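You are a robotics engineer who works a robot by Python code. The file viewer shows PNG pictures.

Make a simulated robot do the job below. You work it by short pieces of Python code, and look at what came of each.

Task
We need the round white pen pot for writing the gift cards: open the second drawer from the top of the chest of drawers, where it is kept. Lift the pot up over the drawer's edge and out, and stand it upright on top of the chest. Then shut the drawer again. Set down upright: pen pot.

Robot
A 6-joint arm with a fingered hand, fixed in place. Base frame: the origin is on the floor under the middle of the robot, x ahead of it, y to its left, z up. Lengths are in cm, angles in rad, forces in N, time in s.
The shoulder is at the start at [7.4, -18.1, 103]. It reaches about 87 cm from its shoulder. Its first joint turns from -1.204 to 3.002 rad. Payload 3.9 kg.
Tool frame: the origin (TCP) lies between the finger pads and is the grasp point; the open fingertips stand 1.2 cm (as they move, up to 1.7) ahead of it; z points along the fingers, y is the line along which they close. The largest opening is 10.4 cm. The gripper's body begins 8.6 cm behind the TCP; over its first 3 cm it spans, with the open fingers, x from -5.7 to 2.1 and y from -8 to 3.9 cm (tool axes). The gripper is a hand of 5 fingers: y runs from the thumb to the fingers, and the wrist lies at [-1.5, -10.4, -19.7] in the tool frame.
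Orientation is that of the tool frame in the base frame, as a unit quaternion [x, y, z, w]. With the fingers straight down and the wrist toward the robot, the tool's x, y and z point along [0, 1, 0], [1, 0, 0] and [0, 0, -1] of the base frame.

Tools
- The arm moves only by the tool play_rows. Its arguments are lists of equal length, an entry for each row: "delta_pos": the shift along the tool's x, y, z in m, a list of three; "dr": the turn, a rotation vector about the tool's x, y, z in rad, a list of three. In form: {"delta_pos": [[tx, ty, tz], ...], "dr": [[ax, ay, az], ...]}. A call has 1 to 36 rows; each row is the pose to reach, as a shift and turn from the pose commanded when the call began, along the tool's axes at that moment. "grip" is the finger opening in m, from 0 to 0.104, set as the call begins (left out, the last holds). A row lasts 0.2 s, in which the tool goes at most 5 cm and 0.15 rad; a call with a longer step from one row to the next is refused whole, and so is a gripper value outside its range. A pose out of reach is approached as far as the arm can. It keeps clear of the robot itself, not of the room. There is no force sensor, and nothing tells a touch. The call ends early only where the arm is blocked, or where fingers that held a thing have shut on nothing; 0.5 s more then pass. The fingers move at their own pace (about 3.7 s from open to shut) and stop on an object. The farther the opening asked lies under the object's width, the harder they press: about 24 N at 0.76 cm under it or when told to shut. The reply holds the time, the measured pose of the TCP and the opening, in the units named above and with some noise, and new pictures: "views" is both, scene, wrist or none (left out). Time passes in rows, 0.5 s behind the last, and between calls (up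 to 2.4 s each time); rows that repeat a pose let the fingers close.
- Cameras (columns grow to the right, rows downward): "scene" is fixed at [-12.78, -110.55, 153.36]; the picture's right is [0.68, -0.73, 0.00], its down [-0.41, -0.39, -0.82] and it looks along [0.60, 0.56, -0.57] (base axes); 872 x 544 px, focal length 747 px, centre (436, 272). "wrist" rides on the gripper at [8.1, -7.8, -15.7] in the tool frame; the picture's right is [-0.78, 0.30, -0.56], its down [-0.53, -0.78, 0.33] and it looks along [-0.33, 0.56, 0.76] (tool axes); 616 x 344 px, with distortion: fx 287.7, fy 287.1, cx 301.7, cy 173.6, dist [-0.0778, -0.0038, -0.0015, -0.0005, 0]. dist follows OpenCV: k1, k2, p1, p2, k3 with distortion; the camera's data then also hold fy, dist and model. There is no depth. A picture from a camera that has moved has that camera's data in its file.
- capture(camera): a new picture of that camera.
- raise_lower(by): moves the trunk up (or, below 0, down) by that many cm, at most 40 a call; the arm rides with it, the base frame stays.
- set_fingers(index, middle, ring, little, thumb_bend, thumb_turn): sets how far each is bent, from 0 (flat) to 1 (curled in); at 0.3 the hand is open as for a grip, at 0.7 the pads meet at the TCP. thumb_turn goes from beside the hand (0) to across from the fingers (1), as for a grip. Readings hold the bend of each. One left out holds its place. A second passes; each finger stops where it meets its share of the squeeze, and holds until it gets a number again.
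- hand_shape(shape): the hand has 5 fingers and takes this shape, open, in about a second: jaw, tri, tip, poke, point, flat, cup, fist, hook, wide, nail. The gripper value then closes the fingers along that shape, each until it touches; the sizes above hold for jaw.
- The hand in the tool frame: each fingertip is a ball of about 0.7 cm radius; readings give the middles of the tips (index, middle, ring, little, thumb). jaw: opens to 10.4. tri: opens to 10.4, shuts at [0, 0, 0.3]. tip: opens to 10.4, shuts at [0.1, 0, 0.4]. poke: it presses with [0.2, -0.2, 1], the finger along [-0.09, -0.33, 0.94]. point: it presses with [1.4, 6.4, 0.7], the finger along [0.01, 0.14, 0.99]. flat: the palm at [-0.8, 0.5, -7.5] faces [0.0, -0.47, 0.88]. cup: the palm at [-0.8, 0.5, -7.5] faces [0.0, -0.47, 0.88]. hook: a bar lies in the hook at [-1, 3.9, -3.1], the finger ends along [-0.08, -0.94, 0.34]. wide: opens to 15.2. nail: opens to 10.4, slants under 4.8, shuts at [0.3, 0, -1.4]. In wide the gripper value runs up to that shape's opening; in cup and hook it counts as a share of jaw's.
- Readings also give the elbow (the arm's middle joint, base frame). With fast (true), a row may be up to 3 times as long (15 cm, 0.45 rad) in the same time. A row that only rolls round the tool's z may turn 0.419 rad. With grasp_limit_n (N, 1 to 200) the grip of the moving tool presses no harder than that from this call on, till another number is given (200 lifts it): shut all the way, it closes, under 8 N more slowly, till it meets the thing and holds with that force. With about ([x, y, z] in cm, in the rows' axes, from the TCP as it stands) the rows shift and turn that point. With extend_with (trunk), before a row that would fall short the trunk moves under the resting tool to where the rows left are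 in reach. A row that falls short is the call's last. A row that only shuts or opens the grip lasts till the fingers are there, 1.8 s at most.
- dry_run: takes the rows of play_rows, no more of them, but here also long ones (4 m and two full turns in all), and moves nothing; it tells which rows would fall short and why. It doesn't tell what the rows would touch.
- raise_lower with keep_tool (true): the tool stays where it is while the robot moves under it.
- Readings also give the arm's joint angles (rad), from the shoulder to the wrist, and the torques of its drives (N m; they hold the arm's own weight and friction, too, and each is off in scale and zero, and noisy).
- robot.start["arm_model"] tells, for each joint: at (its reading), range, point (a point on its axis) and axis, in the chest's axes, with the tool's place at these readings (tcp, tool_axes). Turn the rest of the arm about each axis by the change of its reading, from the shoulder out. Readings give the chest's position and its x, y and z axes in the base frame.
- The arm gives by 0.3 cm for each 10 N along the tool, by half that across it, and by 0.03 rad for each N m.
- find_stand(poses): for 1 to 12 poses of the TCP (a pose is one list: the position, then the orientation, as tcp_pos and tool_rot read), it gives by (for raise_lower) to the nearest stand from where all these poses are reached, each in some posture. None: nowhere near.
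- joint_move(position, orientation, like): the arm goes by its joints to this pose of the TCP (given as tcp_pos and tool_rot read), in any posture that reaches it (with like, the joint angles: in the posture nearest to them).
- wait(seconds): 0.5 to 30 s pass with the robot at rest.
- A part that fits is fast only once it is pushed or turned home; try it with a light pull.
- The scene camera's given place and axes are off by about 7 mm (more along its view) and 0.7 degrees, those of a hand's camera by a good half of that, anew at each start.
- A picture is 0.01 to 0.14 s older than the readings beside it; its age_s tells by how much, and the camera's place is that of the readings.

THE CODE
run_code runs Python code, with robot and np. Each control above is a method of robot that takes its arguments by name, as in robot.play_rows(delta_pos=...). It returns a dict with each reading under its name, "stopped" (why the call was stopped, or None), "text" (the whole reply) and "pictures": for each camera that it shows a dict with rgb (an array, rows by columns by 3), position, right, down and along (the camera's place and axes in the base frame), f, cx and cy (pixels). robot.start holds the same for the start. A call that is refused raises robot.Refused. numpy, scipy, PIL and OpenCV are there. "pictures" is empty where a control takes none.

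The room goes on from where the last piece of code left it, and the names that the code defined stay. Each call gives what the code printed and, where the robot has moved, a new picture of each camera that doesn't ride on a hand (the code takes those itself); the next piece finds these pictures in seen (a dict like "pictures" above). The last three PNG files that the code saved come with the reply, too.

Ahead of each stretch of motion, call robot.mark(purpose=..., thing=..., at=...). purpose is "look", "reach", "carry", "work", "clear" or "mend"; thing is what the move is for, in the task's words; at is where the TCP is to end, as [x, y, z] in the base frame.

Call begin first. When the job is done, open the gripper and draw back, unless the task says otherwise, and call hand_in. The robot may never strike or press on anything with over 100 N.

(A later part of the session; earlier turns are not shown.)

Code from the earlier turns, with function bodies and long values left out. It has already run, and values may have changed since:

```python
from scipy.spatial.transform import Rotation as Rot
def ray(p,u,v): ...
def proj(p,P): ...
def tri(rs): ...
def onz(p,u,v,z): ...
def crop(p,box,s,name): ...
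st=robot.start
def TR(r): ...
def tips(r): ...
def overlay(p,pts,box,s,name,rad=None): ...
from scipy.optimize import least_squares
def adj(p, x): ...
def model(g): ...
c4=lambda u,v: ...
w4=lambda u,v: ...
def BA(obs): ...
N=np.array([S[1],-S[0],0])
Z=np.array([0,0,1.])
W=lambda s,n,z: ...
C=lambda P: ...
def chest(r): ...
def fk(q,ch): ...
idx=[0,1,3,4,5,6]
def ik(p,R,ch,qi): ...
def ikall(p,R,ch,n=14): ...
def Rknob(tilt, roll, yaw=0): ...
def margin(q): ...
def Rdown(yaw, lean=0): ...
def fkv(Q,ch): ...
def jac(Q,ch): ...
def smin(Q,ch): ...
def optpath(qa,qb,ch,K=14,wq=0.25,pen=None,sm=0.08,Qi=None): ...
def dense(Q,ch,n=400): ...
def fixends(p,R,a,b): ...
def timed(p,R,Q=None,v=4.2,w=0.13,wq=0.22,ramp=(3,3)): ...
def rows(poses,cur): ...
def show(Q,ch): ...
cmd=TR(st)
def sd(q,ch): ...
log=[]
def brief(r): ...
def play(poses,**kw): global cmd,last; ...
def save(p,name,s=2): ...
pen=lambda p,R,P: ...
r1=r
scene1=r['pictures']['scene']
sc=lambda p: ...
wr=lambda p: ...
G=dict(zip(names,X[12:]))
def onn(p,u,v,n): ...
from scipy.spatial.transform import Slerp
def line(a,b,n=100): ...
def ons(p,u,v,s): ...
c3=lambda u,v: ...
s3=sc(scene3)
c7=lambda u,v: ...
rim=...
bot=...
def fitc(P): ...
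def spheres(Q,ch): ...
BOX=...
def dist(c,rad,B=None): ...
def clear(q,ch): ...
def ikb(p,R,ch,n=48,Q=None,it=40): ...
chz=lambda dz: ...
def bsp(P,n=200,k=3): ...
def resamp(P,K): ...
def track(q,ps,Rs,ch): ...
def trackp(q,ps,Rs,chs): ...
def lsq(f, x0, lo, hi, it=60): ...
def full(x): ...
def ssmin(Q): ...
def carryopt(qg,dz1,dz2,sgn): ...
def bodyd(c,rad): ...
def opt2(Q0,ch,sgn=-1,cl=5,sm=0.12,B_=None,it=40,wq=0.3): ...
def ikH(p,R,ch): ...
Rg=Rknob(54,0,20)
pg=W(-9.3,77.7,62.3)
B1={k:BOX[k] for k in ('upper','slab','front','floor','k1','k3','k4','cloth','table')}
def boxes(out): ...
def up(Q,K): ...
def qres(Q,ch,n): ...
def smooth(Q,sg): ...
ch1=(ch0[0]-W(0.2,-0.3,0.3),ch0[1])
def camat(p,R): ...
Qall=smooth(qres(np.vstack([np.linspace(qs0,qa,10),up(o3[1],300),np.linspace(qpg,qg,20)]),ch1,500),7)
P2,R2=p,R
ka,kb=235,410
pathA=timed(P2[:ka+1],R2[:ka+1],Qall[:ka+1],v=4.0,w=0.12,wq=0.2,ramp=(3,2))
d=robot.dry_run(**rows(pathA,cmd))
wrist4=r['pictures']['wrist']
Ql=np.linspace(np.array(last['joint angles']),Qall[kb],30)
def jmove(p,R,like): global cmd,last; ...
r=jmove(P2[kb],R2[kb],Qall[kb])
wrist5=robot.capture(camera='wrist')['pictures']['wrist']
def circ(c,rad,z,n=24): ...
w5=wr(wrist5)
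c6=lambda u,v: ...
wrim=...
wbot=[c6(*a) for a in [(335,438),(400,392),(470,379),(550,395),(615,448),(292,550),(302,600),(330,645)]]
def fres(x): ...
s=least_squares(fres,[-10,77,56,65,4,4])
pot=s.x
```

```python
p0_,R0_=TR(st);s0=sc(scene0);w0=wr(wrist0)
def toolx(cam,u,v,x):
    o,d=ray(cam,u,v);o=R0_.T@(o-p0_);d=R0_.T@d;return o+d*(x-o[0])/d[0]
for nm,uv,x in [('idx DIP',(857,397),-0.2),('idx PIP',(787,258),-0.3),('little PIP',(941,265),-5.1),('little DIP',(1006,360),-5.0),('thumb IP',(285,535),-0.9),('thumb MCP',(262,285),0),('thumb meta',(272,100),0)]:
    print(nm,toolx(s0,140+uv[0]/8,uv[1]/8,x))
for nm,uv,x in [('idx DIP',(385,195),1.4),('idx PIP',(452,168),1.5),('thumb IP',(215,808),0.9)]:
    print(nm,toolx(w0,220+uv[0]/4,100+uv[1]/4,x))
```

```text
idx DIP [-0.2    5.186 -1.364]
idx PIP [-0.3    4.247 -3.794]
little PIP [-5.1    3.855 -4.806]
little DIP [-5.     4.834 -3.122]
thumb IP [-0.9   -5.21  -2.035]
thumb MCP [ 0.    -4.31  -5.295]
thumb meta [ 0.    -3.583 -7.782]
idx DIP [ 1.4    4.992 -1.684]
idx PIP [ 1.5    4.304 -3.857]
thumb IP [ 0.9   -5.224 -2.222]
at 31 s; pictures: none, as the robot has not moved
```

```python
p0_,R0_=TR(r1);s1=sc(scene1)
for nm,uv,x in [('idx DIP',(302,560),1.4),('idx PIP',(160,552),1.5),('thumb IP',(252,180),0.9),('thumb MCP',(70,190),0.3)]: print(nm,toolx(s1,380+uv[0]/8,460+uv[1]/8,x))
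FO={'i':[(0.6,5.8,0.33),(0.6,5.1,-1.5),(0.6,4.28,-3.82)],'m':[(-1.1,5.9,0.4),(-1.1,5.2,-1.5),(-1.1,4.35,-3.9)],'r':[(-2.8,5.95,0),(-2.8,5.25,-1.85),(-2.8,4.4,-4.1)],'l':[(-4.3,5.7,-1.9),(-4.3,4.85,-3.1),(-4.3,3.85,-4.8)],'t':[(0,-6,0.16),(0,-5.22,-2.1),(0,-4.31,-5.3)]}
FC={'i':[(0.6,3.49,0.45),(0.6,3.6,-1.15),(0.6,3.5,-3.6)],'m':[(-1.1,3.44,0.44),(-1.1,3.6,-1.2),(-1.1,3.55,-3.7)],'r':[(-2.7,3.58,0),(-2.7,3.7,-1.6),(-2.7,3.6,-3.9)],'l':[(-4.2,3.4,-1.0),(-4.2,3.3,-2.5),(-4.2,3.0,-4.4)],'t':[(0,-3.45,0.3),(0,-3.9,-1.7),(0,-3.7,-5.0)]}
FR={k:[0.7,0.8,0.88] for k in 'imrl'};FR['t']=[0.75,0.9,1.05]
def potd(P):
    x=C(P)-[pot[0],pot[1],0];rr=np.linalg.norm(x[:,:2],axis=1);a=rr-4.1;b=x[:,2]-66.2
    d=np.hypot(np.maximum(a,0),np.maximum(b,0))+np.minimum(np.maximum(a,b),0)
    n=np.c_[x[:,:2]/rr[:,None]*np.maximum(a,0)[:,None],np.maximum(b,0)];return d,n/(np.linalg.norm(n,axis=1)[:,None]+1e-9)
tt=np.linspace(0,2,41)
def fing(k,u,p,R):
    J=np.array(FO[k])*(1-u)+np.array(FC[k])*u;P=np.array([np.interp(tt,[0,1,2],J[:,i]) for i in range(3)]).T
    d,n=potd(P@R.T+p);d=d-np.interp(tt,[0,1,2],FR[k]);j=d.argmin();return d[j],tt[j],n[j],J[0,1]
hd=Rot.from_rotvec(Z*np.radians(20)).apply(N)
for depth in (0.8,1.3,1.8,2.4):
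    for fw in (-0.4,0.2,0.8):
        pp_=W(pot[0],pot[1],66.2-depth)+fw*hd;row=[]
        for k in 'imrt':
            d0=fing(k,0,pp_,Rg)[0]
            for u in np.linspace(-0.5,1.2,86):
                d,t,n,y=fing(k,u,pp_,Rg)
                if d<0:break
            row.append('%s gap%.1f at%.1f fwd%+.2f up%.2f|'%(k,d0,t,n@C(hd),n[2]))
        print(depth,fw,*row)
```

```text
idx DIP [ 1.4    4.011 -0.969]
idx PIP [ 1.5    4.155 -3.417]
thumb IP [ 0.9   -4.315 -1.685]
thumb MCP [ 0.3   -4.217 -4.926]
0.8 -0.4 i gap0.5 at0.7 fwd-0.08 up0.34| m gap0.7 at0.7 fwd-0.36 up0.00| r gap1.6 at0.0 fwd-0.54 up0.00| t gap0.7 at0.6 fwd-0.21 up0.09|
0.8 0.2 i gap0.4 at0.8 fwd+0.02 up0.43| m gap0.5 at1.2 fwd-0.36 up0.10| r gap1.2 at0.0 fwd-0.42 up0.00| t gap0.6 at0.7 fwd-0.10 up0.21|
0.8 0.8 i gap0.5 at0.8 fwd+0.14 up0.42| m gap0.3 at1.2 fwd-0.25 up0.14| r gap0.9 at0.1 fwd-0.32 up0.00| t gap0.5 at0.7 fwd+0.01 up0.32|
1.3 -0.4 i gap0.3 at1.0 fwd-0.15 up0.27| m gap0.6 at0.7 fwd-0.36 up0.00| r gap1.6 at0.0 fwd-0.54 up0.00| t gap0.5 at0.9 fwd-0.27 up0.02|
1.3 0.2 i gap0.2 at1.1 fwd-0.04 up0.40| m gap0.4 at1.4 fwd-0.42 up0.00| r gap1.2 at0.0 fwd-0.42 up0.00| t gap0.4 at0.9 fwd-0.17 up0.15|
1.3 0.8 i gap0.2 at1.1 fwd+0.07 up0.39| m gap0.1 at1.5 fwd-0.32 up0.14| r gap0.9 at0.1 fwd-0.32 up0.00| t gap0.3 at1.0 fwd-0.06 up0.27|
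1.8 -0.4 i gap0.1 at1.2 fwd-0.22 up0.26| m gap0.6 at0.7 fwd-0.36 up0.00| r gap1.6 at0.0 fwd-0.54 up0.00| t gap0.4 at1.1 fwd-0.35 up0.05|
1.8 0.2 i gap0.0 at1.3 fwd-0.11 up0.40| m gap0.3 at1.4 fwd-0.42 up0.00| r gap1.2 at0.0 fwd-0.42 up0.00| t gap0.3 at1.1 fwd-0.23 up0.10|
1.8 0.8 i gap-0.0 at1.3 fwd-0.00 up0.40| m gap0.1 at1.7 fwd-0.39 up0.13| r gap0.9 at0.1 fwd-0.32 up0.00| t gap0.2 at1.2 fwd-0.13 up0.27|
2.4 -0.4 i gap-0.0 at1.6 fwd-0.31 up0.24| m gap0.6 at0.7 fwd-0.36 up0.00| r gap1.6 at0.0 fwd-0.54 up0.00| t gap0.4 at1.2 fwd-0.40 up0.00|
2.4 0.2 i gap-0.2 at1.6 fwd-0.20 up0.39| m gap0.3 at1.4 fwd-0.42 up0.00| r gap1.2 at0.0 fwd-0.42 up0.00| t gap0.2 at1.4 fwd-0.33 up0.17|
2.4 0.8 i gap-0.2 at1.6 fwd-0.08 up0.41| m gap-0.0 at2.0 fwd-0.48 up0.13| r gap0.9 at0.1 fwd-0.32 up0.00| t gap-0.0 at1.4 fwd-0.21 up0.22|
at 31 s; pictures: none, as the robot has not moved
```

```python
FC={'i':[(0.6,3.49,0.45),(0.6,4.0,-1.1),(0.6,4.1,-3.5)],'m':[(-1.1,3.44,0.44),(-1.1,4.0,-1.15),(-1.1,4.15,-3.6)],'r':[(-2.7,3.58,0),(-2.7,4.1,-1.6),(-2.7,4.2,-3.9)],'l':FC['l'],'t':[(0,-3.45,0.3),(0,-4.3,-1.7),(0,-4.2,-5.0)]}
for depth in (0.9,1.3,1.8):
    for fw in (-0.3,0.2,0.7):
        pp_=W(pot[0],pot[1],66.2-depth)+fw*hd;row=[]
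        for k in 'imrt':
            d0=fing(k,0,pp_,Rg)[0]
            for u in np.linspace(-0.5,1.2,86):
                d,t,n,y=fing(k,u,pp_,Rg)
                if d<0:break
            row.append('%s gap%.1f at%.1f y%.1f fwd%+.2f up%.2f|'%(k,d0,t,y,n@C(hd),n[2]))
        print(depth,fw,*row)
pg=W(pot[0],pot[1],64.8)+0.15*hd+0.08*Rg[:,1]
qg=ikH(pg,Rg,ch1);print(qg,clear(qg,ch1))
ppg=pg-4.5*Rg[:,2]+W(0,0,0.8);print(C(ppg))
PP=bsp([cmd[0],W(-6,71,72.2),ppg-3*Rg[:,2]+W(1.5,0.5,0),ppg]);PP=resamp(PP,200)
RR=Slerp([0,1],Rot.from_matrix([cmd[1],Rg]))(np.sin(np.linspace(0,np.pi/2,200))).as_matrix()
pathB=timed(PP,RR,v=3,w=0.11,ramp=(1,3))
Qb=track(np.array(last['joint angles']),*zip(*pathB),ch1)
for (p_,R_),q in zip(pathB,Qb): print(C(p_).round(1),q[idx].round(2),sd(q,ch1),clear(q,ch1),[round(float(fing(k,0,p_,R_)[0]),1) for k in 'imrlt'])
sub=pathB+[(pg,Rg)]+[(W(*a),Rg) for a in [(-10,74,67),(-8,70.5,72),(-4,70.5,82),(-2,70.5,94),(-2,71,107),(-5,86,107),(-5,86,102.7)]]
print(robot.dry_run(**rows(sub,cmd))['text'])
```

```text
0.9 -0.3 i gap0.4 at0.8 y5.1 fwd-0.07 up0.27| m gap0.6 at0.0 y4.7 fwd-0.20 up0.00| r gap1.5 at0.0 y4.1 fwd-0.52 up0.00| t gap0.6 at0.5 y-4.9 fwd-0.16 up0.00|
0.9 0.2 i gap0.4 at0.8 y5.1 fwd+0.03 up0.28| m gap0.4 at0.7 y4.8 fwd-0.23 up0.00| r gap1.2 at0.0 y4.3 fwd-0.42 up0.00| t gap0.5 at0.7 y-5.0 fwd-0.10 up0.07|
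0.9 0.7 i gap0.4 at0.8 y5.0 fwd+0.11 up0.36| m gap0.3 at1.2 y5.2 fwd-0.28 up0.09| r gap0.9 at0.0 y4.5 fwd-0.32 up0.00| t gap0.5 at0.7 y-5.0 fwd-0.01 up0.18|
1.3 -0.3 i gap0.3 at1.0 y5.2 fwd-0.13 up0.23| m gap0.6 at0.0 y4.7 fwd-0.20 up0.00| r gap1.5 at0.0 y4.1 fwd-0.52 up0.00| t gap0.5 at0.5 y-4.9 fwd-0.16 up0.00|
1.3 0.2 i gap0.2 at1.1 y5.3 fwd-0.04 up0.37| m gap0.4 at0.7 y4.8 fwd-0.23 up0.00| r gap1.2 at0.0 y4.3 fwd-0.42 up0.00| t gap0.4 at0.9 y-5.1 fwd-0.16 up0.12|
1.3 0.7 i gap0.2 at1.1 y5.3 fwd+0.06 up0.37| m gap0.2 at1.5 y5.3 fwd-0.34 up0.09| r gap0.9 at0.0 y4.5 fwd-0.32 up0.00| t gap0.3 at0.9 y-5.2 fwd-0.07 up0.14|
1.8 -0.3 i gap0.1 at1.2 y5.5 fwd-0.20 up0.24| m gap0.6 at0.0 y4.7 fwd-0.20 up0.00| r gap1.5 at0.0 y4.1 fwd-0.52 up0.00| t gap0.4 at0.5 y-4.9 fwd-0.16 up0.00|
1.8 0.2 i gap0.0 at1.3 y5.7 fwd-0.11 up0.39| m gap0.3 at0.7 y4.8 fwd-0.23 up0.00| r gap1.2 at0.0 y4.3 fwd-0.42 up0.00| t gap0.3 at1.1 y-5.2 fwd-0.23 up0.07|
1.8 0.7 i gap-0.0 at1.3 y5.8 fwd-0.02 up0.40| m gap0.1 at1.7 y5.5 fwd-0.41 up0.09| r gap0.9 at0.0 y4.5 fwd-0.32 up0.00| t gap0.2 at1.2 y-5.5 fwd-0.15 up0.25|
[-0.952  2.314  0.     1.393 -2.159  0.735  0.186] (3.7, 20, 'upper')
[-11.644  75.019  69.241]
[-0.6 69.  73.3] [-0.34  2.03  1.81 -2.1   0.86 -0.28] -0.14 (6.2, 25, 'upper') [5.9, 5.4, 5.4, 7.0, 16.2]
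[-2.6 69.8 72.9] [-0.39  2.06  1.81 -2.15  0.91 -0.18] -0.15 (5.6, 25, 'upper') [5.1, 4.4, 4.4, 6.2, 14.2]
[-4.8 70.8 72.5] [-0.44  2.08  1.79 -2.2   0.96 -0.09] -0.16 (4.9, 25, 'upper') [4.9, 3.9, 3.8, 5.7, 11.8]
[-7.  71.9 72. ] [-0.49  2.1   1.76 -2.23  1.   -0.03] -0.17 (4.1, 25, 'upper') [4.8, 3.7, 3.5, 5.4, 9.2]
[-9.1 73.1 71.3] [-0.54  2.1   1.71 -2.26  1.01 -0.  ] -0.18 (3.4, 25, 'upper') [4.3, 3.4, 3.3, 5.2, 6.7]
[-10.6  74.1  70.5] [-0.58  2.09  1.67 -2.27  0.99  0.01] -0.18 (3.2, 25, 'upper') [3.8, 3.1, 3.3, 5.1, 4.9]
[-11.4  74.7  69.7] [-0.63  2.1   1.63 -2.28  0.95  0.03] -0.2 (3.2, 22, 'upper') [3.3, 2.8, 3.2, 4.9, 3.6]
[-11.6  75.   69.2] [-0.66  2.12  1.61 -2.27  0.93  0.04] -0.21 (3.1, 22, 'upper') [3.0, 2.7, 3.1, 4.7, 3.0]
every row is in reach
fingertips at the last pose, as now bent (base frame): [[55.6, -69.7, 102.8], [54.4, -69.3, 101.7], [52.9, -68.7, 101.1], [51.0, -67.4, 101.8], [60.0, -58.8, 102.6]]
at 33 s; pictures: scene
```

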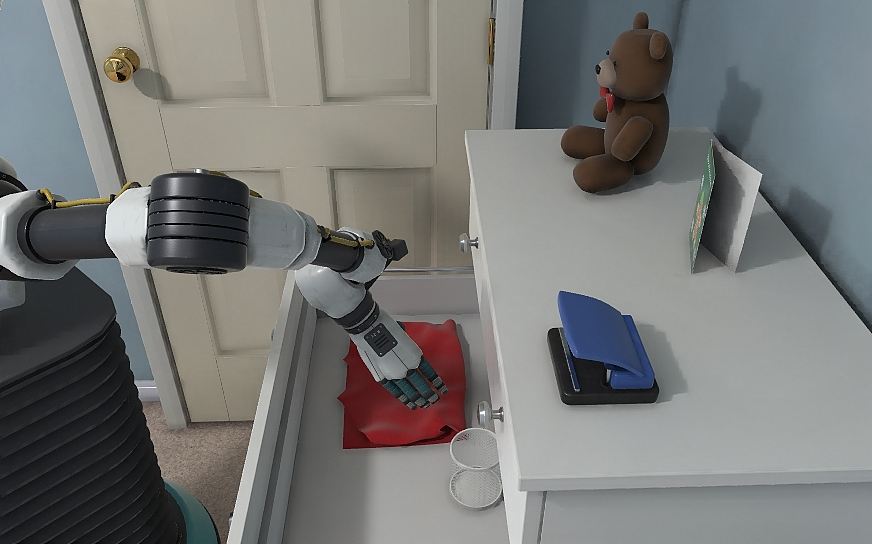

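```python
robot.mark(purpose='reach',thing='round white pen pot',at=pg.tolist())
r=play(pathB,views='both')
r6=r;wrist6=r['pictures']['wrist'];scene6=r['pictures']['scene']
overlay(wr(wrist6),circ(pot,3.97,pot[3])+circ(pot,4,pot[2]),(170,130,400,344),5,'a.png')
crop(scene6,(360,340,560,544),5,'s.png')
```

```text
t 35.1 stopped None tcp(snz) [-11.515  74.967  69.14 ] err [ 0.129 -0.052 -0.101] [0.005 0.004 0.003] open 9.79
 q [-0.649, 2.115, 0.0, 1.616, -2.283, 0.939, 0.051] tau [9.56, 9.09, 0.55, -2.85, -0.44, 0.72, -0.01]
 tips [[0.59, 5.79, 0.31], [-1.1, 5.89, 0.42], [-2.76, 5.99, 0.07], [-4.23, 5.64, -1.99], [-0.03, -6.03, 0.16]] bend [0.3, 0.3, 0.3, 0.31, 0.34, 0.97]
 chest [3.68, -0.37, 103.82] [0.9693, 0.001, -0.2458] [-15.0, 30.7]
at 35 s; pictures: scene, a.png, s.png
```

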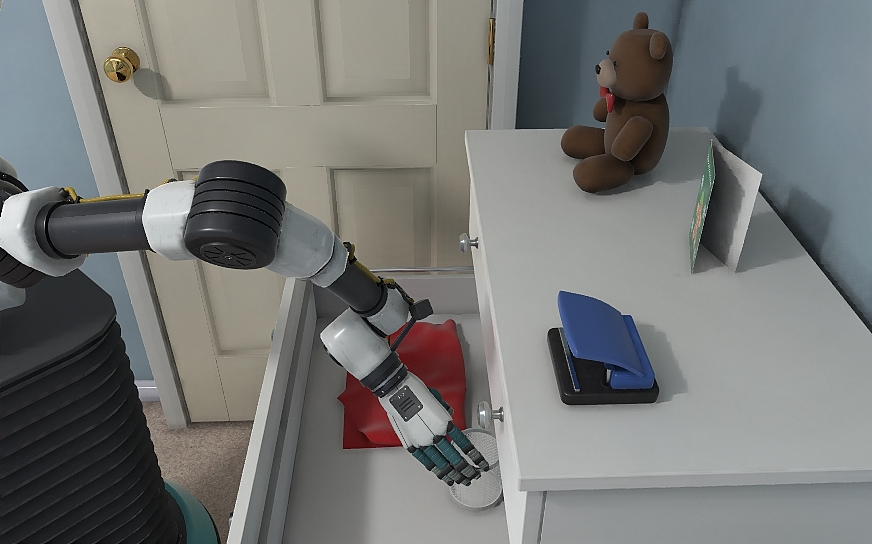

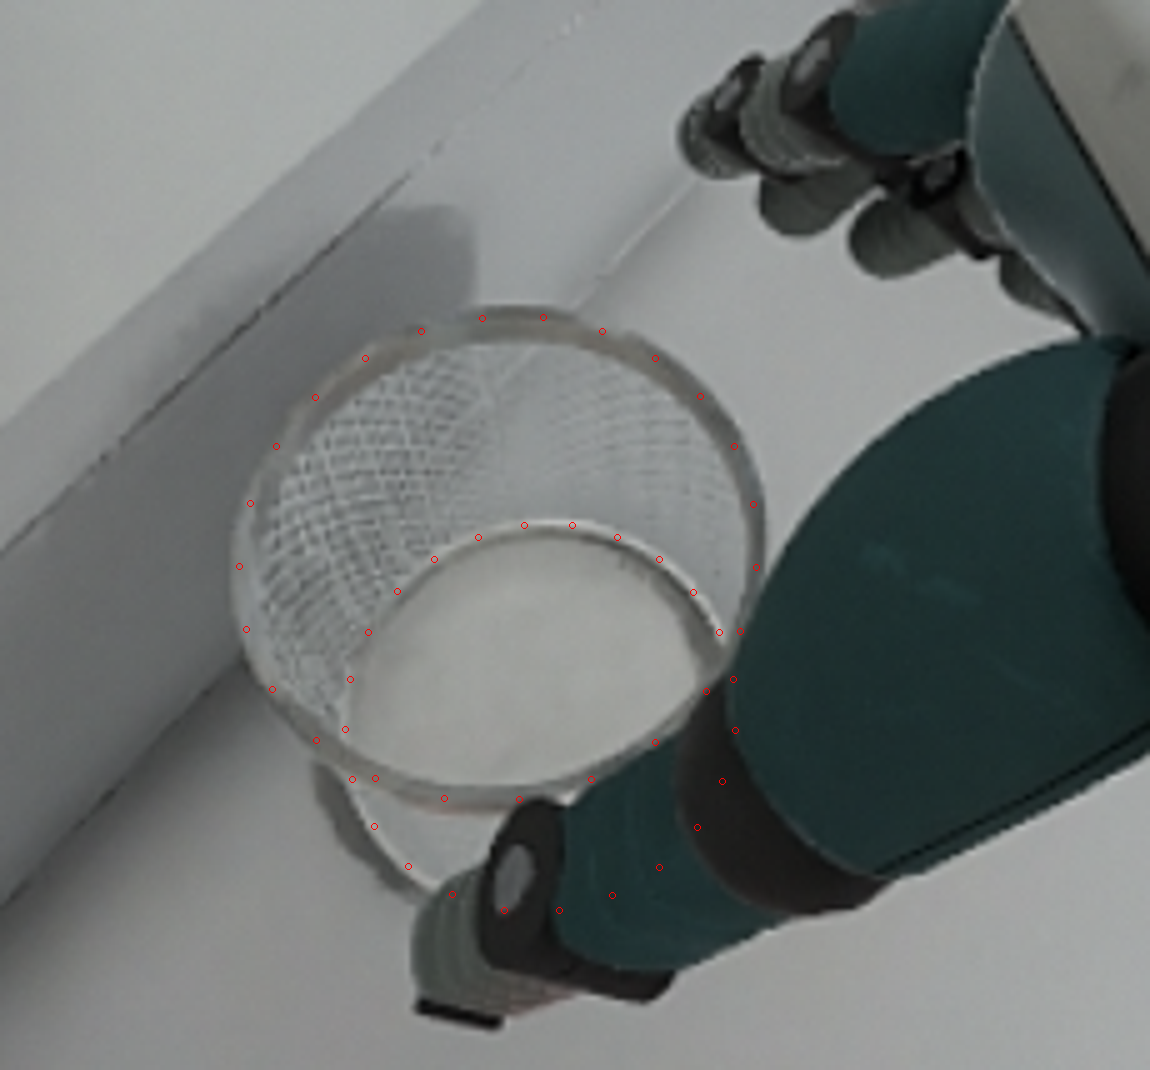

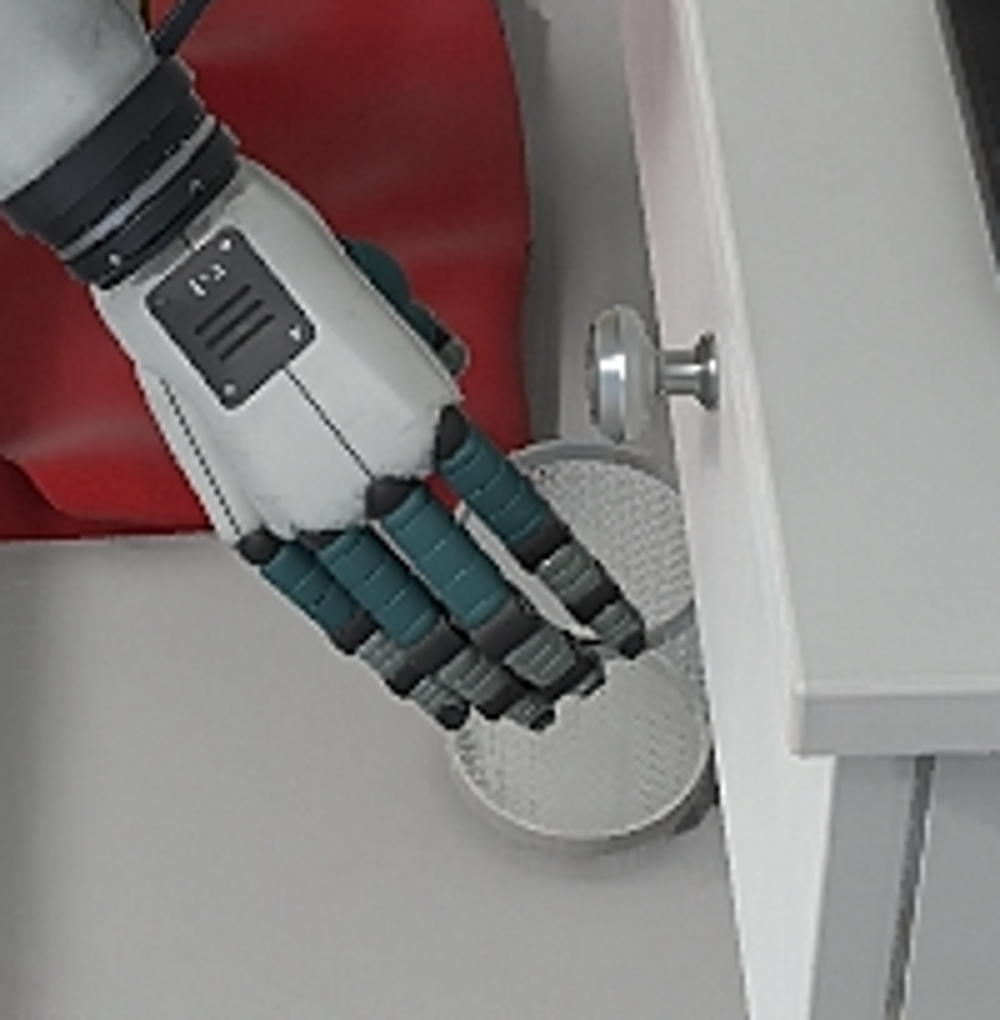

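```python
pg=W(pot[0],pot[1],64.75)-0.05*hd+0.15*Rg[:,1]
robot.mark(purpose='reach',thing='round white pen pot',at=pg.tolist())
r=play(timed(*line(cmd,(pg,Rg)),v=1.8,ramp=(1,2)),views='both')
overlay(wr(r['pictures']['wrist']),circ(pot,3.97,pot[3])+circ(pot,4,pot[2]),(200,100,430,344),4,'a.png')
assert not r['stopped']
r=play([cmd],grip=0.0,grasp_limit_n=12,views='both')
r7=r;wrist7=r['pictures']['wrist'];scene7=r['pictures']['scene']
overlay(wr(wrist7),circ(pot,3.97,pot[3])+circ(pot,4,pot[2]),(200,100,430,344),4,'b.png')
overlay(sc(scene7),circ(pot,3.97,pot[3])+circ(pot,4,pot[2]),(400,390,540,544),6,'s.png')
```

```text
t 36.6 stopped None tcp(snz) [-10.772  77.317  64.73 ] err [ 0.102 -0.024 -0.02 ] [0.004 0.004 0.   ] open 9.79
 q [-0.944, 2.309, 0.0, 1.41, -2.178, 0.744, 0.204] tau [11.32, 5.87, 0.52, -3.61, -0.43, 0.74, -0.01]
 tips [[0.59, 5.79, 0.31], [-1.1, 5.89, 0.42], [-2.76, 5.99, 0.07], [-4.23, 5.64, -1.99], [-0.03, -6.03, 0.16]] bend [0.3, 0.3, 0.3, 0.31, 0.34, 0.97]
 chest [3.71, -0.35, 103.82] [0.9693, 0.001, -0.2461] [-15.0, 30.7]
t 38.5 stopped None tcp(snz) [-10.772  77.331  64.74 ] err [ 0.102 -0.009 -0.01 ] [0.004 0.004 0.   ] open 7.19
 q [-0.944, 2.309, 0.0, 1.41, -2.178, 0.745, 0.202] tau [11.4, 5.65, 0.46, -3.68, -0.34, 0.84, -0.03]
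 tips [[0.59, 4.56, 0.51], [-1.14, 4.69, 0.45], [-2.71, 4.25, -0.03], [-4.21, 3.85, -1.12], [0.08, -4.07, 0.29]] bend [0.4, 0.4, 0.44, 0.46, 0.45, 0.99]
 chest [3.71, -0.35, 103.81] [0.9692, 0.001, -0.2461] [-15.0, 30.7]
at 39 s; pictures: scene, a.png, b.png, s.png
```

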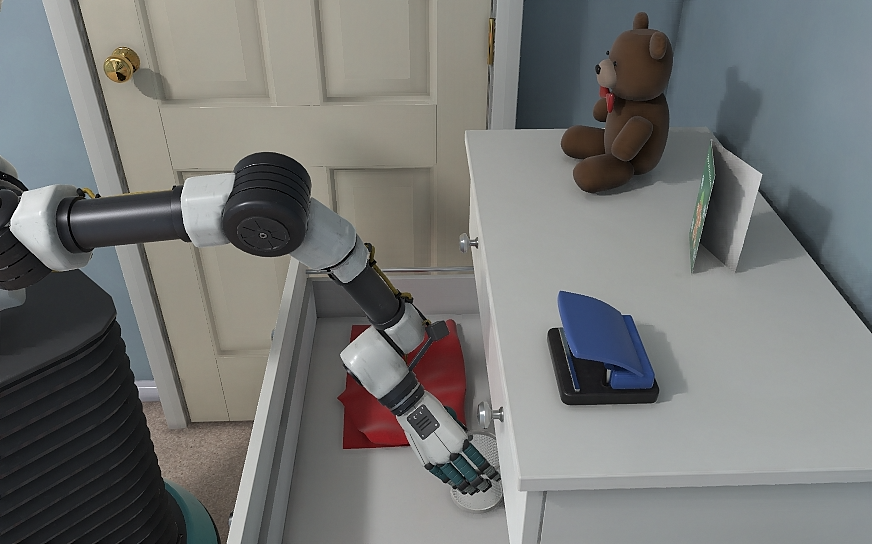

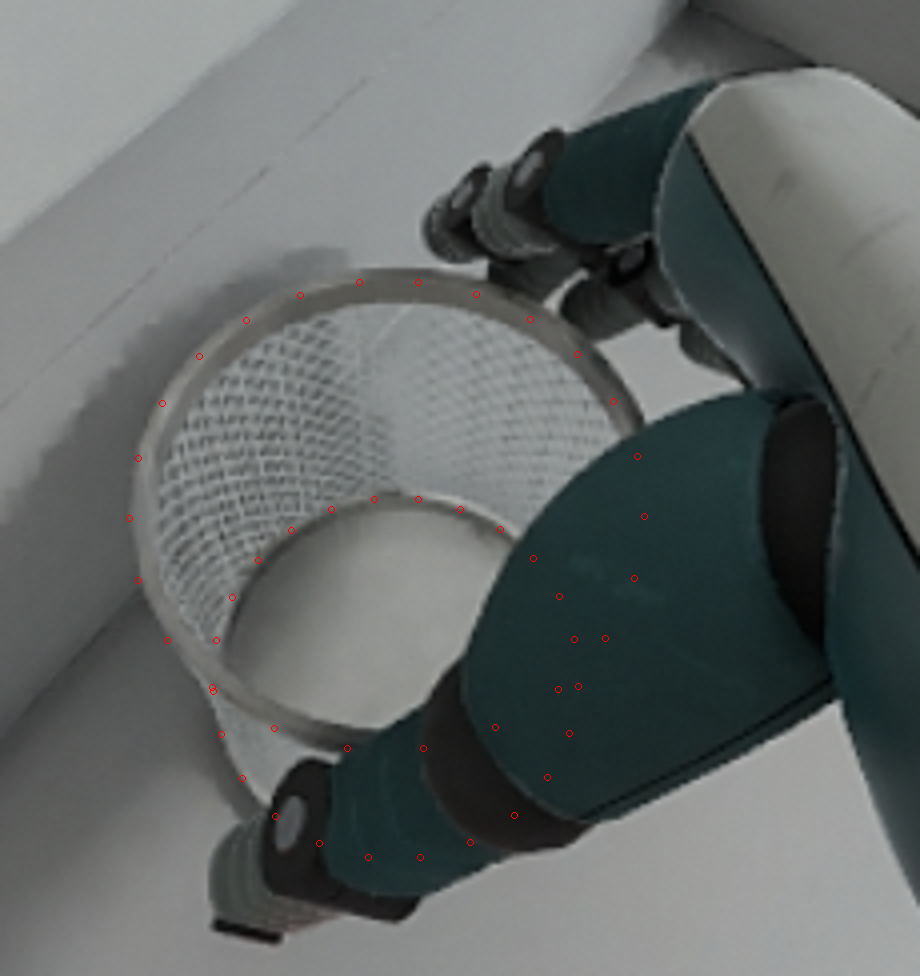

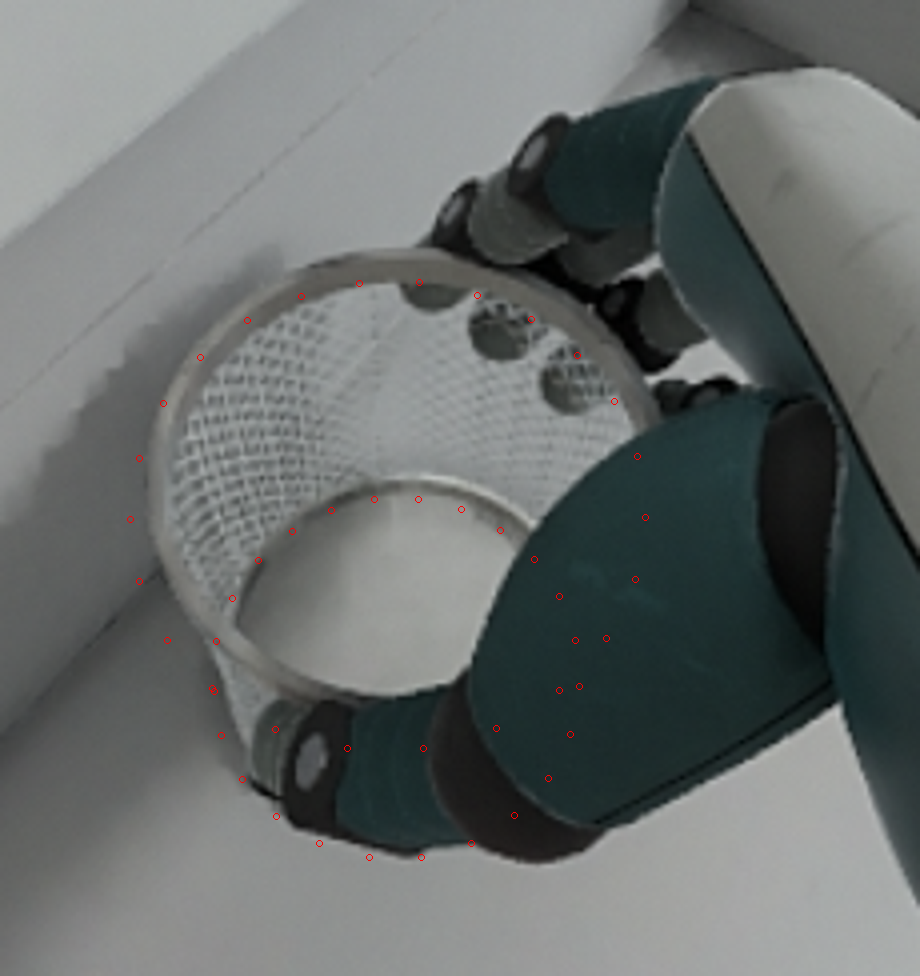

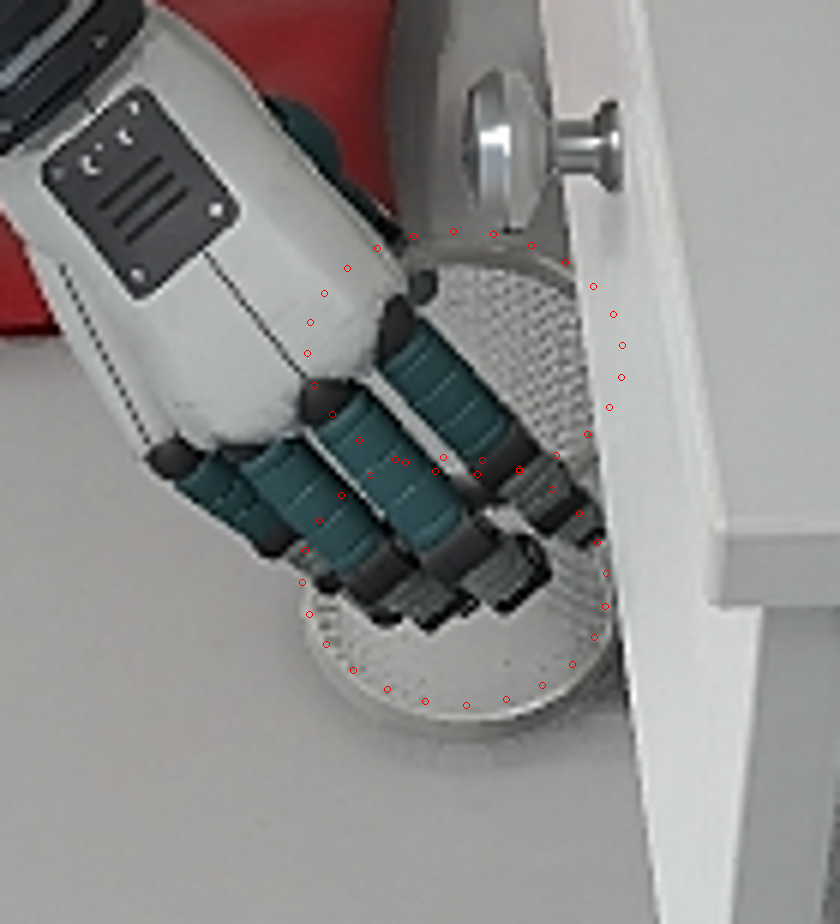

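```python
hgrip=64.75-57.05
Rp=Rknob(54,0,22)
pput=W(-3.5,88,G['zt']+hgrip)
PC=resamp(bsp([pg,pg+W(0,0,2.5),W(-10,73.5,68),W(-8.5,70,72),W(-5,70,83),W(-3,70,95),W(-2.5,70,104),W(-2.5,71,108.5),W(-3,80,108),pput+W(0,0,5.5),pput+W(0,0,2)],600),300)
RC=Slerp([0,0.25,0.6,1],Rot.from_matrix([Rg,Rknob(54,0,16),Rknob(54,0,19),Rp]))(np.linspace(0,1,300)).as_matrix()
Qc=track(np.array(last['joint angles']),PC[::5],RC[::5],ch1)
Bc={k:BOX[k] for k in ('upper','slab','k1','punch','cloth','front')}
for k in range(0,60,3):
    ring=np.array(circ(C(PC[5*k])[:2]+[-0.5,0.2],4.2,PC[5*k][2]+1.5)+circ(C(PC[5*k])[:2]+[-0.5,0.2],4.2,PC[5*k][2]-hgrip))
    print(5*k,C(PC[5*k]).round(1),Qc[k][idx].round(2),sd(Qc[k],ch1),clear(Qc[k],ch1),dist(ring,np.zeros(48),Bc).min().round(1))
pc1=timed(PC[:36],RC[:36],v=2.2,ramp=(2,1));pc2=timed(PC[35:],RC[35:],v=3.4,ramp=(2,4))
d=robot.dry_run(**rows(pc1+pc2+[(pput,Rp)],cmd));print(len(pc1),len(pc2),d['text'])
assert 'every row is in reach' in d['text']
robot.mark(purpose='carry',thing='round white pen pot',at=pput.tolist())
r=play(pc1,views='both')
r8=r;wrist8=r['pictures']['wrist'];scene8=r['pictures']['scene']
crop(wrist8,(200,100,430,344),4,'b.png');crop(scene8,(360,360,540,544),5,'s.png')
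```

```text
0 [-10.9  77.3  64.8] [-0.95  2.31  1.4  -2.17  0.74  0.19] -0.25 (3.8, 20, 'upper') 7.2
15 [-10.5  75.9  67.5] [-0.81  2.25  1.52 -2.19  0.84  0.14] -0.28 (3.5, 22, 'upper') 4.7
30 [-9.7 73.1 69. ] [-0.71  2.22  1.66 -2.23  0.96  0.16] -0.25 (5.1, 25, 'upper') 3.7
45 [-8.8 71.2 71.4] [-0.59  2.18  1.77 -2.22  1.07  0.13] -0.2 (5.3, 25, 'upper') 3.8
60 [-7.8 70.3 74.4] [-0.46  2.15  1.83 -2.18  1.16  0.06] -0.18 (5.8, 25, 'upper') 4.6
75 [-6.8 70.1 77.5] [-0.36  2.15  1.86 -2.13  1.22 -0.01] -0.18 (6.2, 25, 'upper') 4.8
90 [-5.9 70.  80.7] [-0.25  2.14  1.88 -2.09  1.28 -0.09] -0.17 (6.2, 25, 'upper') 4.9
105 [-5.1 70.  83.9] [-0.16  2.15  1.89 -2.04  1.31 -0.17] -0.18 (6.2, 25, 'upper') 4.9
120 [-4.4 70.  87.1] [-0.08  2.17  1.89 -1.99  1.34 -0.25] -0.19 (6.1, 25, 'upper') 4.9
135 [-3.8 70.  90.3] [-0.01  2.2   1.87 -1.93  1.36 -0.32] -0.21 (5.5, 25, 'slab') 3.9
150 [-3.4 70.  93.6] [ 0.05  2.23  1.85 -1.86  1.37 -0.39] -0.23 (4.9, 25, 'slab') 3.7
165 [-3.  70.  96.8] [ 0.11  2.28  1.82 -1.8   1.38 -0.46] -0.26 (5.2, 25, 'slab') 4.9
180 [ -2.7  70.  100.1] [ 0.15  2.32  1.78 -1.74  1.38 -0.54] -0.29 (6.9, 25, 'slab') 3.7
195 [ -2.6  70.2 103.4] [ 0.19  2.37  1.73 -1.67  1.38 -0.63] -0.32 (9.3, 26, 'slab') 3.6
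210 [ -2.5  70.9 106.5] [ 0.2   2.41  1.65 -1.61  1.37 -0.72] -0.34 (11.5, 26, 'slab') 4.8
225 [ -2.7  73.7 108. ] [ 0.15  2.43  1.52 -1.57  1.33 -0.82] -0.34 (11.6, 27, 'slab') 5.5
240 [ -2.8  77.  108.2] [ 0.06  2.43  1.39 -1.55  1.27 -0.9 ] -0.32 (9.8, 26, 'punch') 5.6
255 [ -3.   80.3 108.1] [-0.03  2.43  1.24 -1.5   1.21 -0.98] -0.3 (8.1, 27, 'punch') 5.5
270 [ -3.2  83.5 108. ] [-0.14  2.44  1.08 -1.43  1.15 -1.07] -0.27 (7.0, 27, 'punch') 5.4
285 [ -3.4  86.7 107.1] [-0.26  2.44  0.93 -1.35  1.1  -1.17] -0.24 (6.1, 28, 'punch') 4.6
5 20 every row is in reach
fingertips at the last pose, as now bent (base frame): [[58.8, -69.1, 102.6], [57.5, -68.5, 101.6], [56.3, -67.6, 100.9], [54.7, -66.6, 101.0], [61.7, -60.9, 102.3]]
t 39.9 stopped None tcp(snz) [-9.38  72.278 69.67 ] err [ 0.026 -0.019 -0.022] [ 0.     0.005 -0.001] open 7.2
 q [-0.658, 2.196, 0.0, 1.714, -2.246, 1.012, 0.166] tau [10.53, 9.06, 0.22, -2.99, -0.29, 0.77, 0.0]
 tips [[0.59, 4.56, 0.51], [-1.14, 4.69, 0.45], [-2.71, 4.25, -0.03], [-4.22, 3.91, -1.2], [0.06, -4.12, 0.36]] bend [0.4, 0.4, 0.44, 0.46, 0.45, 0.99]
 chest [3.69, -0.35, 103.81] [0.9693, 0.001, -0.2459] [-15.0, 30.7]
at 40 s; pictures: scene, b.png, s.png
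```

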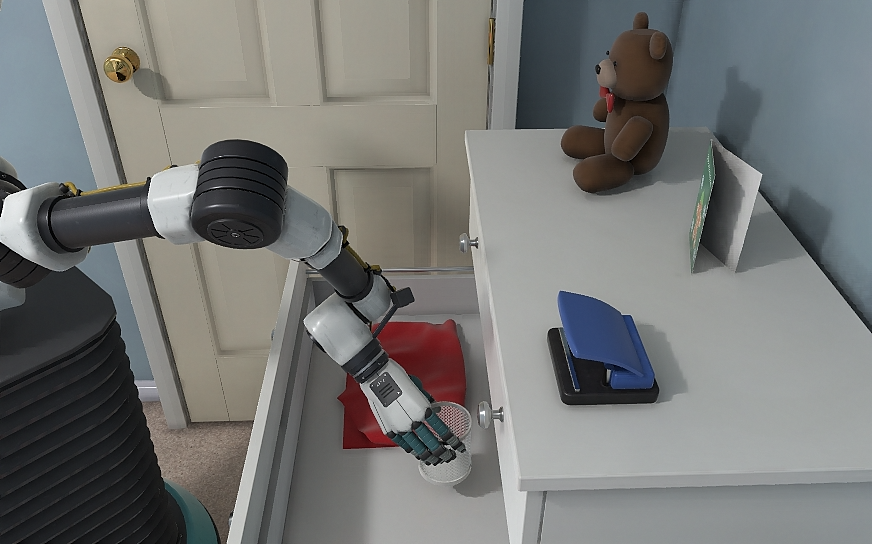

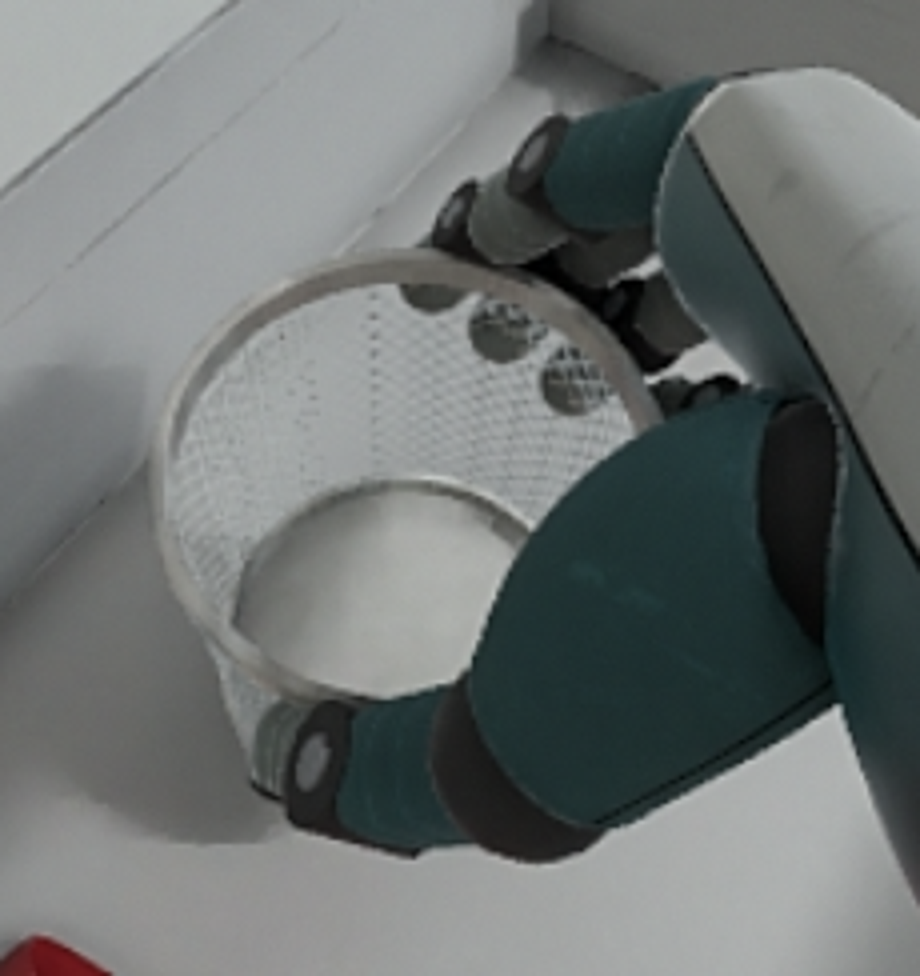

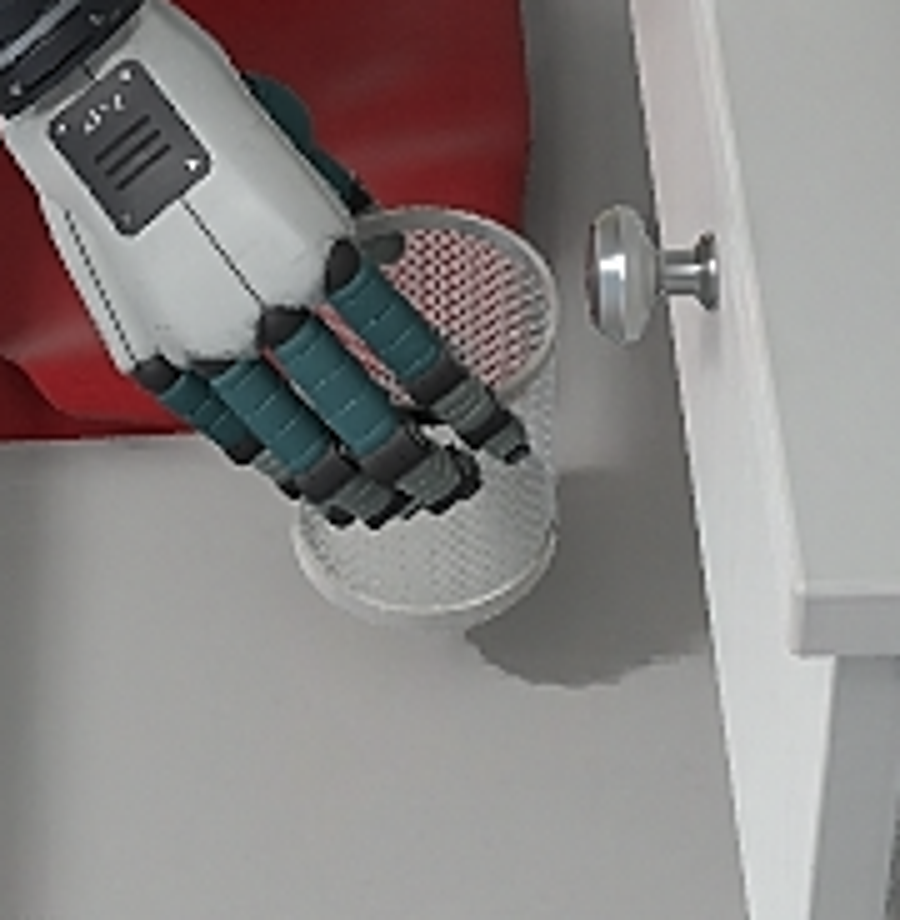

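```python
r=play(pc2,views='both')
r9=r;wrist9=r['pictures']['wrist'];scene9=r['pictures']['scene']
edge=[W(s_,78.19-0.0022*s_,G['zt']) for s_ in np.linspace(-40,39,28)]
overlay(wr(wrist9),edge+[W(-18.419,84.341,94.833),W(-6.621,105.534,94.833),W(-40.1,123.3,94.83)],(0,0,616,344),2,'w.png')
p7,R7=TR(r7);p9,R9=TR(r9)
held=[R9@(R7.T@(P-p7))+p9 for P in circ((pot[0]-0.5,pot[1]+0.05),3.97,pot[3])+circ((pot[0]-0.5,pot[1]+0.05),4,pot[2])]
overlay(sc(scene9),held,(490,150,640,310),6,'s.png')
```

```text
t 44.4 stopped None tcp(snz) [ -3.494  88.005 104.63 ] err [0.006 0.005 0.097] [-0.001  0.002  0.001] open 7.24
 q [-0.304, 2.423, 0.0, 0.92, -1.358, 1.051, -1.141] tau [12.19, 13.03, 0.62, -6.62, -0.15, -0.46, -0.07]
 tips [[0.59, 4.56, 0.51], [-1.14, 4.69, 0.45], [-2.71, 4.25, -0.03], [-4.11, 4.19, -1.23], [-0.06, -4.11, 0.39]] bend [0.4, 0.4, 0.44, 0.45, 0.45, 1.0]
 chest [3.84, -0.44, 103.97] [0.9692, 0.001, -0.2462] [-15.0, 30.7]
at 44 s; pictures: scene, w.png, s.png
```

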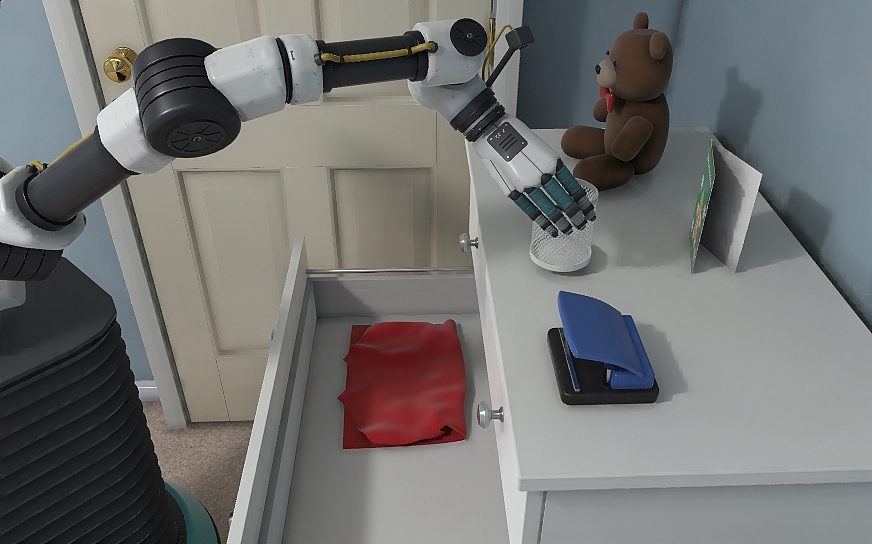

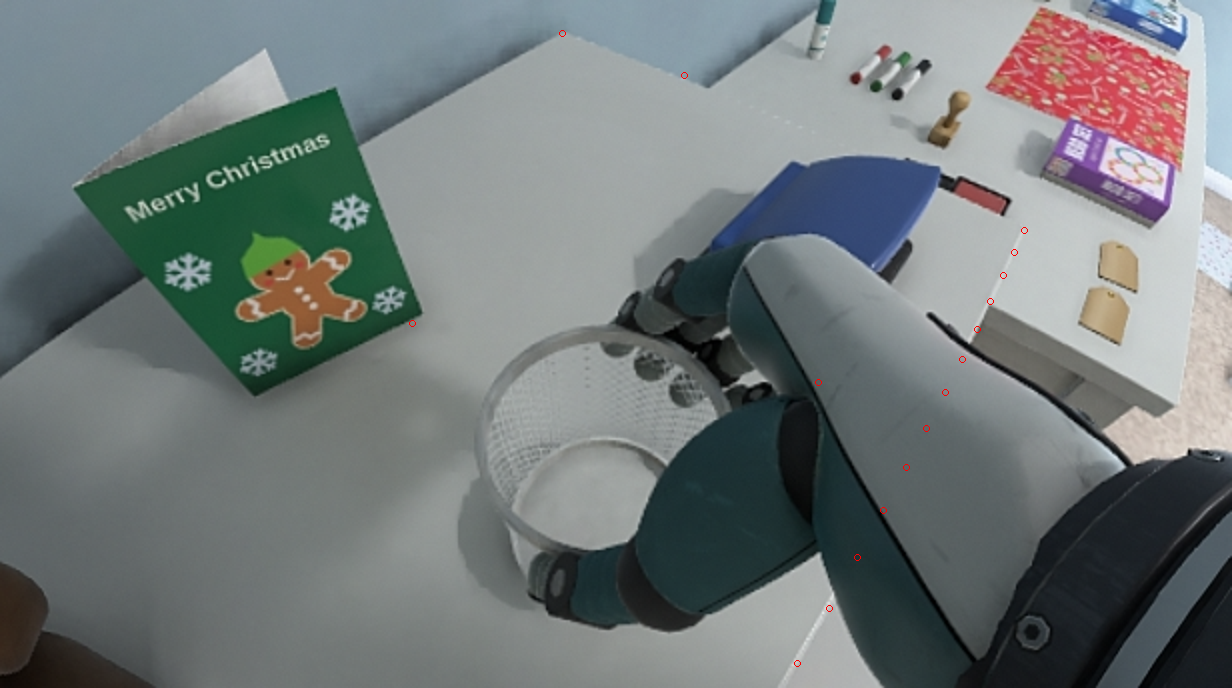

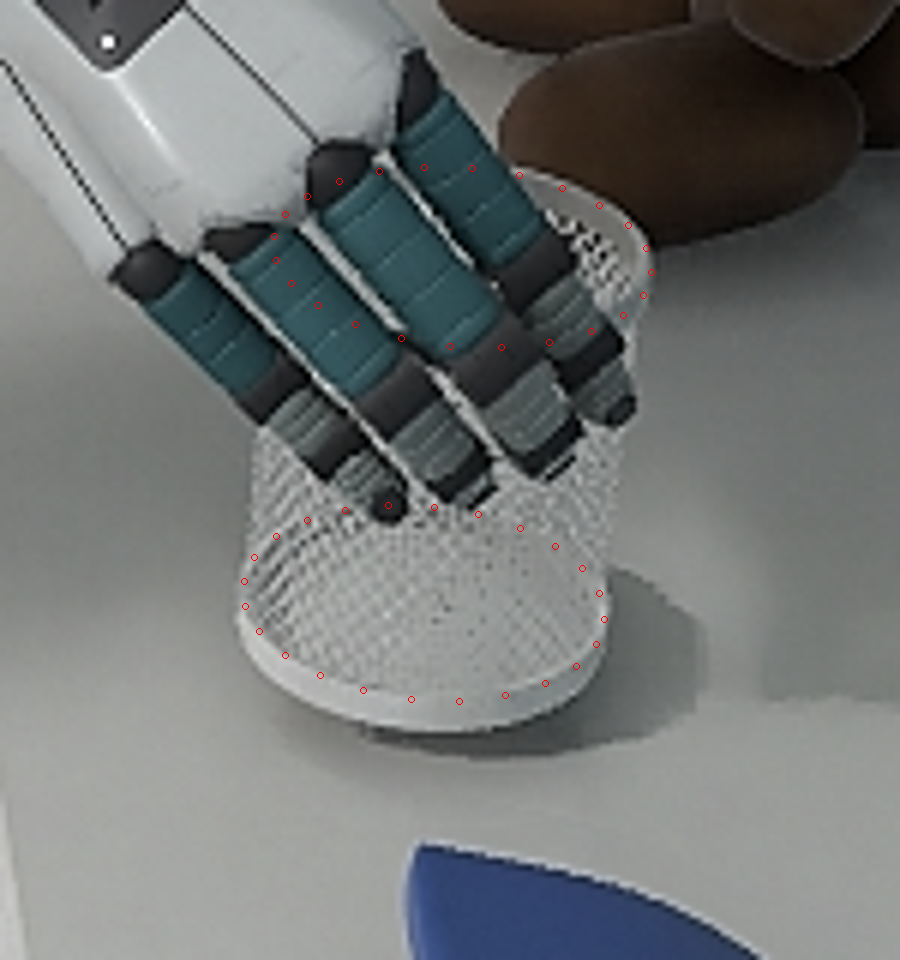

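```python
s9=sc(scene9);w9=wr(wrist9)
crop(scene9,(670,230,750,290),10,'a.png')
P,e=tri([ray(s9,1383/2,546/2),ray(w9,422/2,314/2)]);print('card corner',C(P),e)
cb=np.mean(held[24:],0);print('band top centre',C(cb))
for z in (96,96.3,96.6,96.9): print(z,[np.linalg.norm((onz(s9,490+u/6,150+v/6,z)-cb)[:2]).round(2) for u,v in ((440,731),(350,719),(540,714))])
```

```text
card corner [ -7.298 105.189  95.35 ] [np.float64(0.042690064265495584), np.float64(0.042690064265506186)]
band top centre [-3.968 88.074 97.157]
96 [np.float64(3.45), np.float64(3.55), np.float64(3.63)]
96.3 [np.float64(3.88), np.float64(3.95), np.float64(3.91)]
96.6 [np.float64(4.3), np.float64(4.36), np.float64(4.22)]
96.9 [np.float64(4.73), np.float64(4.78), np.float64(4.55)]
at 44 s; pictures: a.png
```

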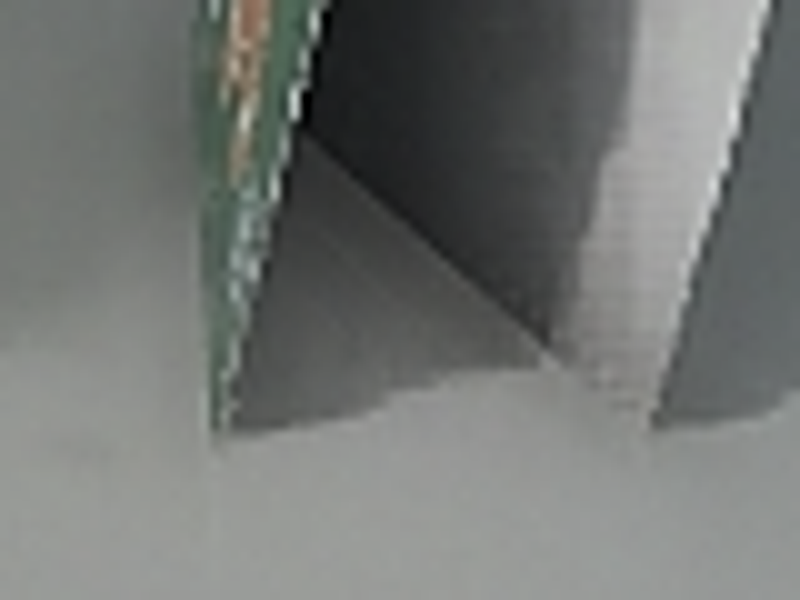

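```python
pput=cmd[0]-1.6*Z
robot.mark(purpose='carry',thing='round white pen pot',at=pput.tolist())
r=play(timed(*line(cmd,(pput,Rp)),v=0.65,ramp=(0,2)),views='both')
r10=r;scene10=r['pictures']['scene'];wrist10=r['pictures']['wrist']
crop(scene10,(490,150,640,310),6,'s.png');crop(wrist10,(200,100,430,344),4,'b.png')
```

```text
t 45.5 stopped None tcp(snz) [ -3.536  88.033 103.3  ] err [-0.036  0.033  0.367] [ 0.001  0.006 -0.003] open 7.12
 q [-0.316, 2.414, 0.0, 0.942, -1.379, 1.031, -1.108] tau [10.69, 9.81, 0.48, -4.07, 0.14, 0.06, -0.13]
 tips [[0.69, 4.62, 0.35], [-1.14, 4.69, 0.45], [-2.7, 4.09, -0.01], [-4.11, 4.19, -1.23], [0.07, -4.1, 0.37]] bend [0.4, 0.4, 0.44, 0.45, 0.45, 0.99]
 chest [3.61, -0.24, 103.9] [0.9694, 0.0008, -0.2454] [-15.0, 30.7]
at 46 s; pictures: scene, s.png, b.png
```

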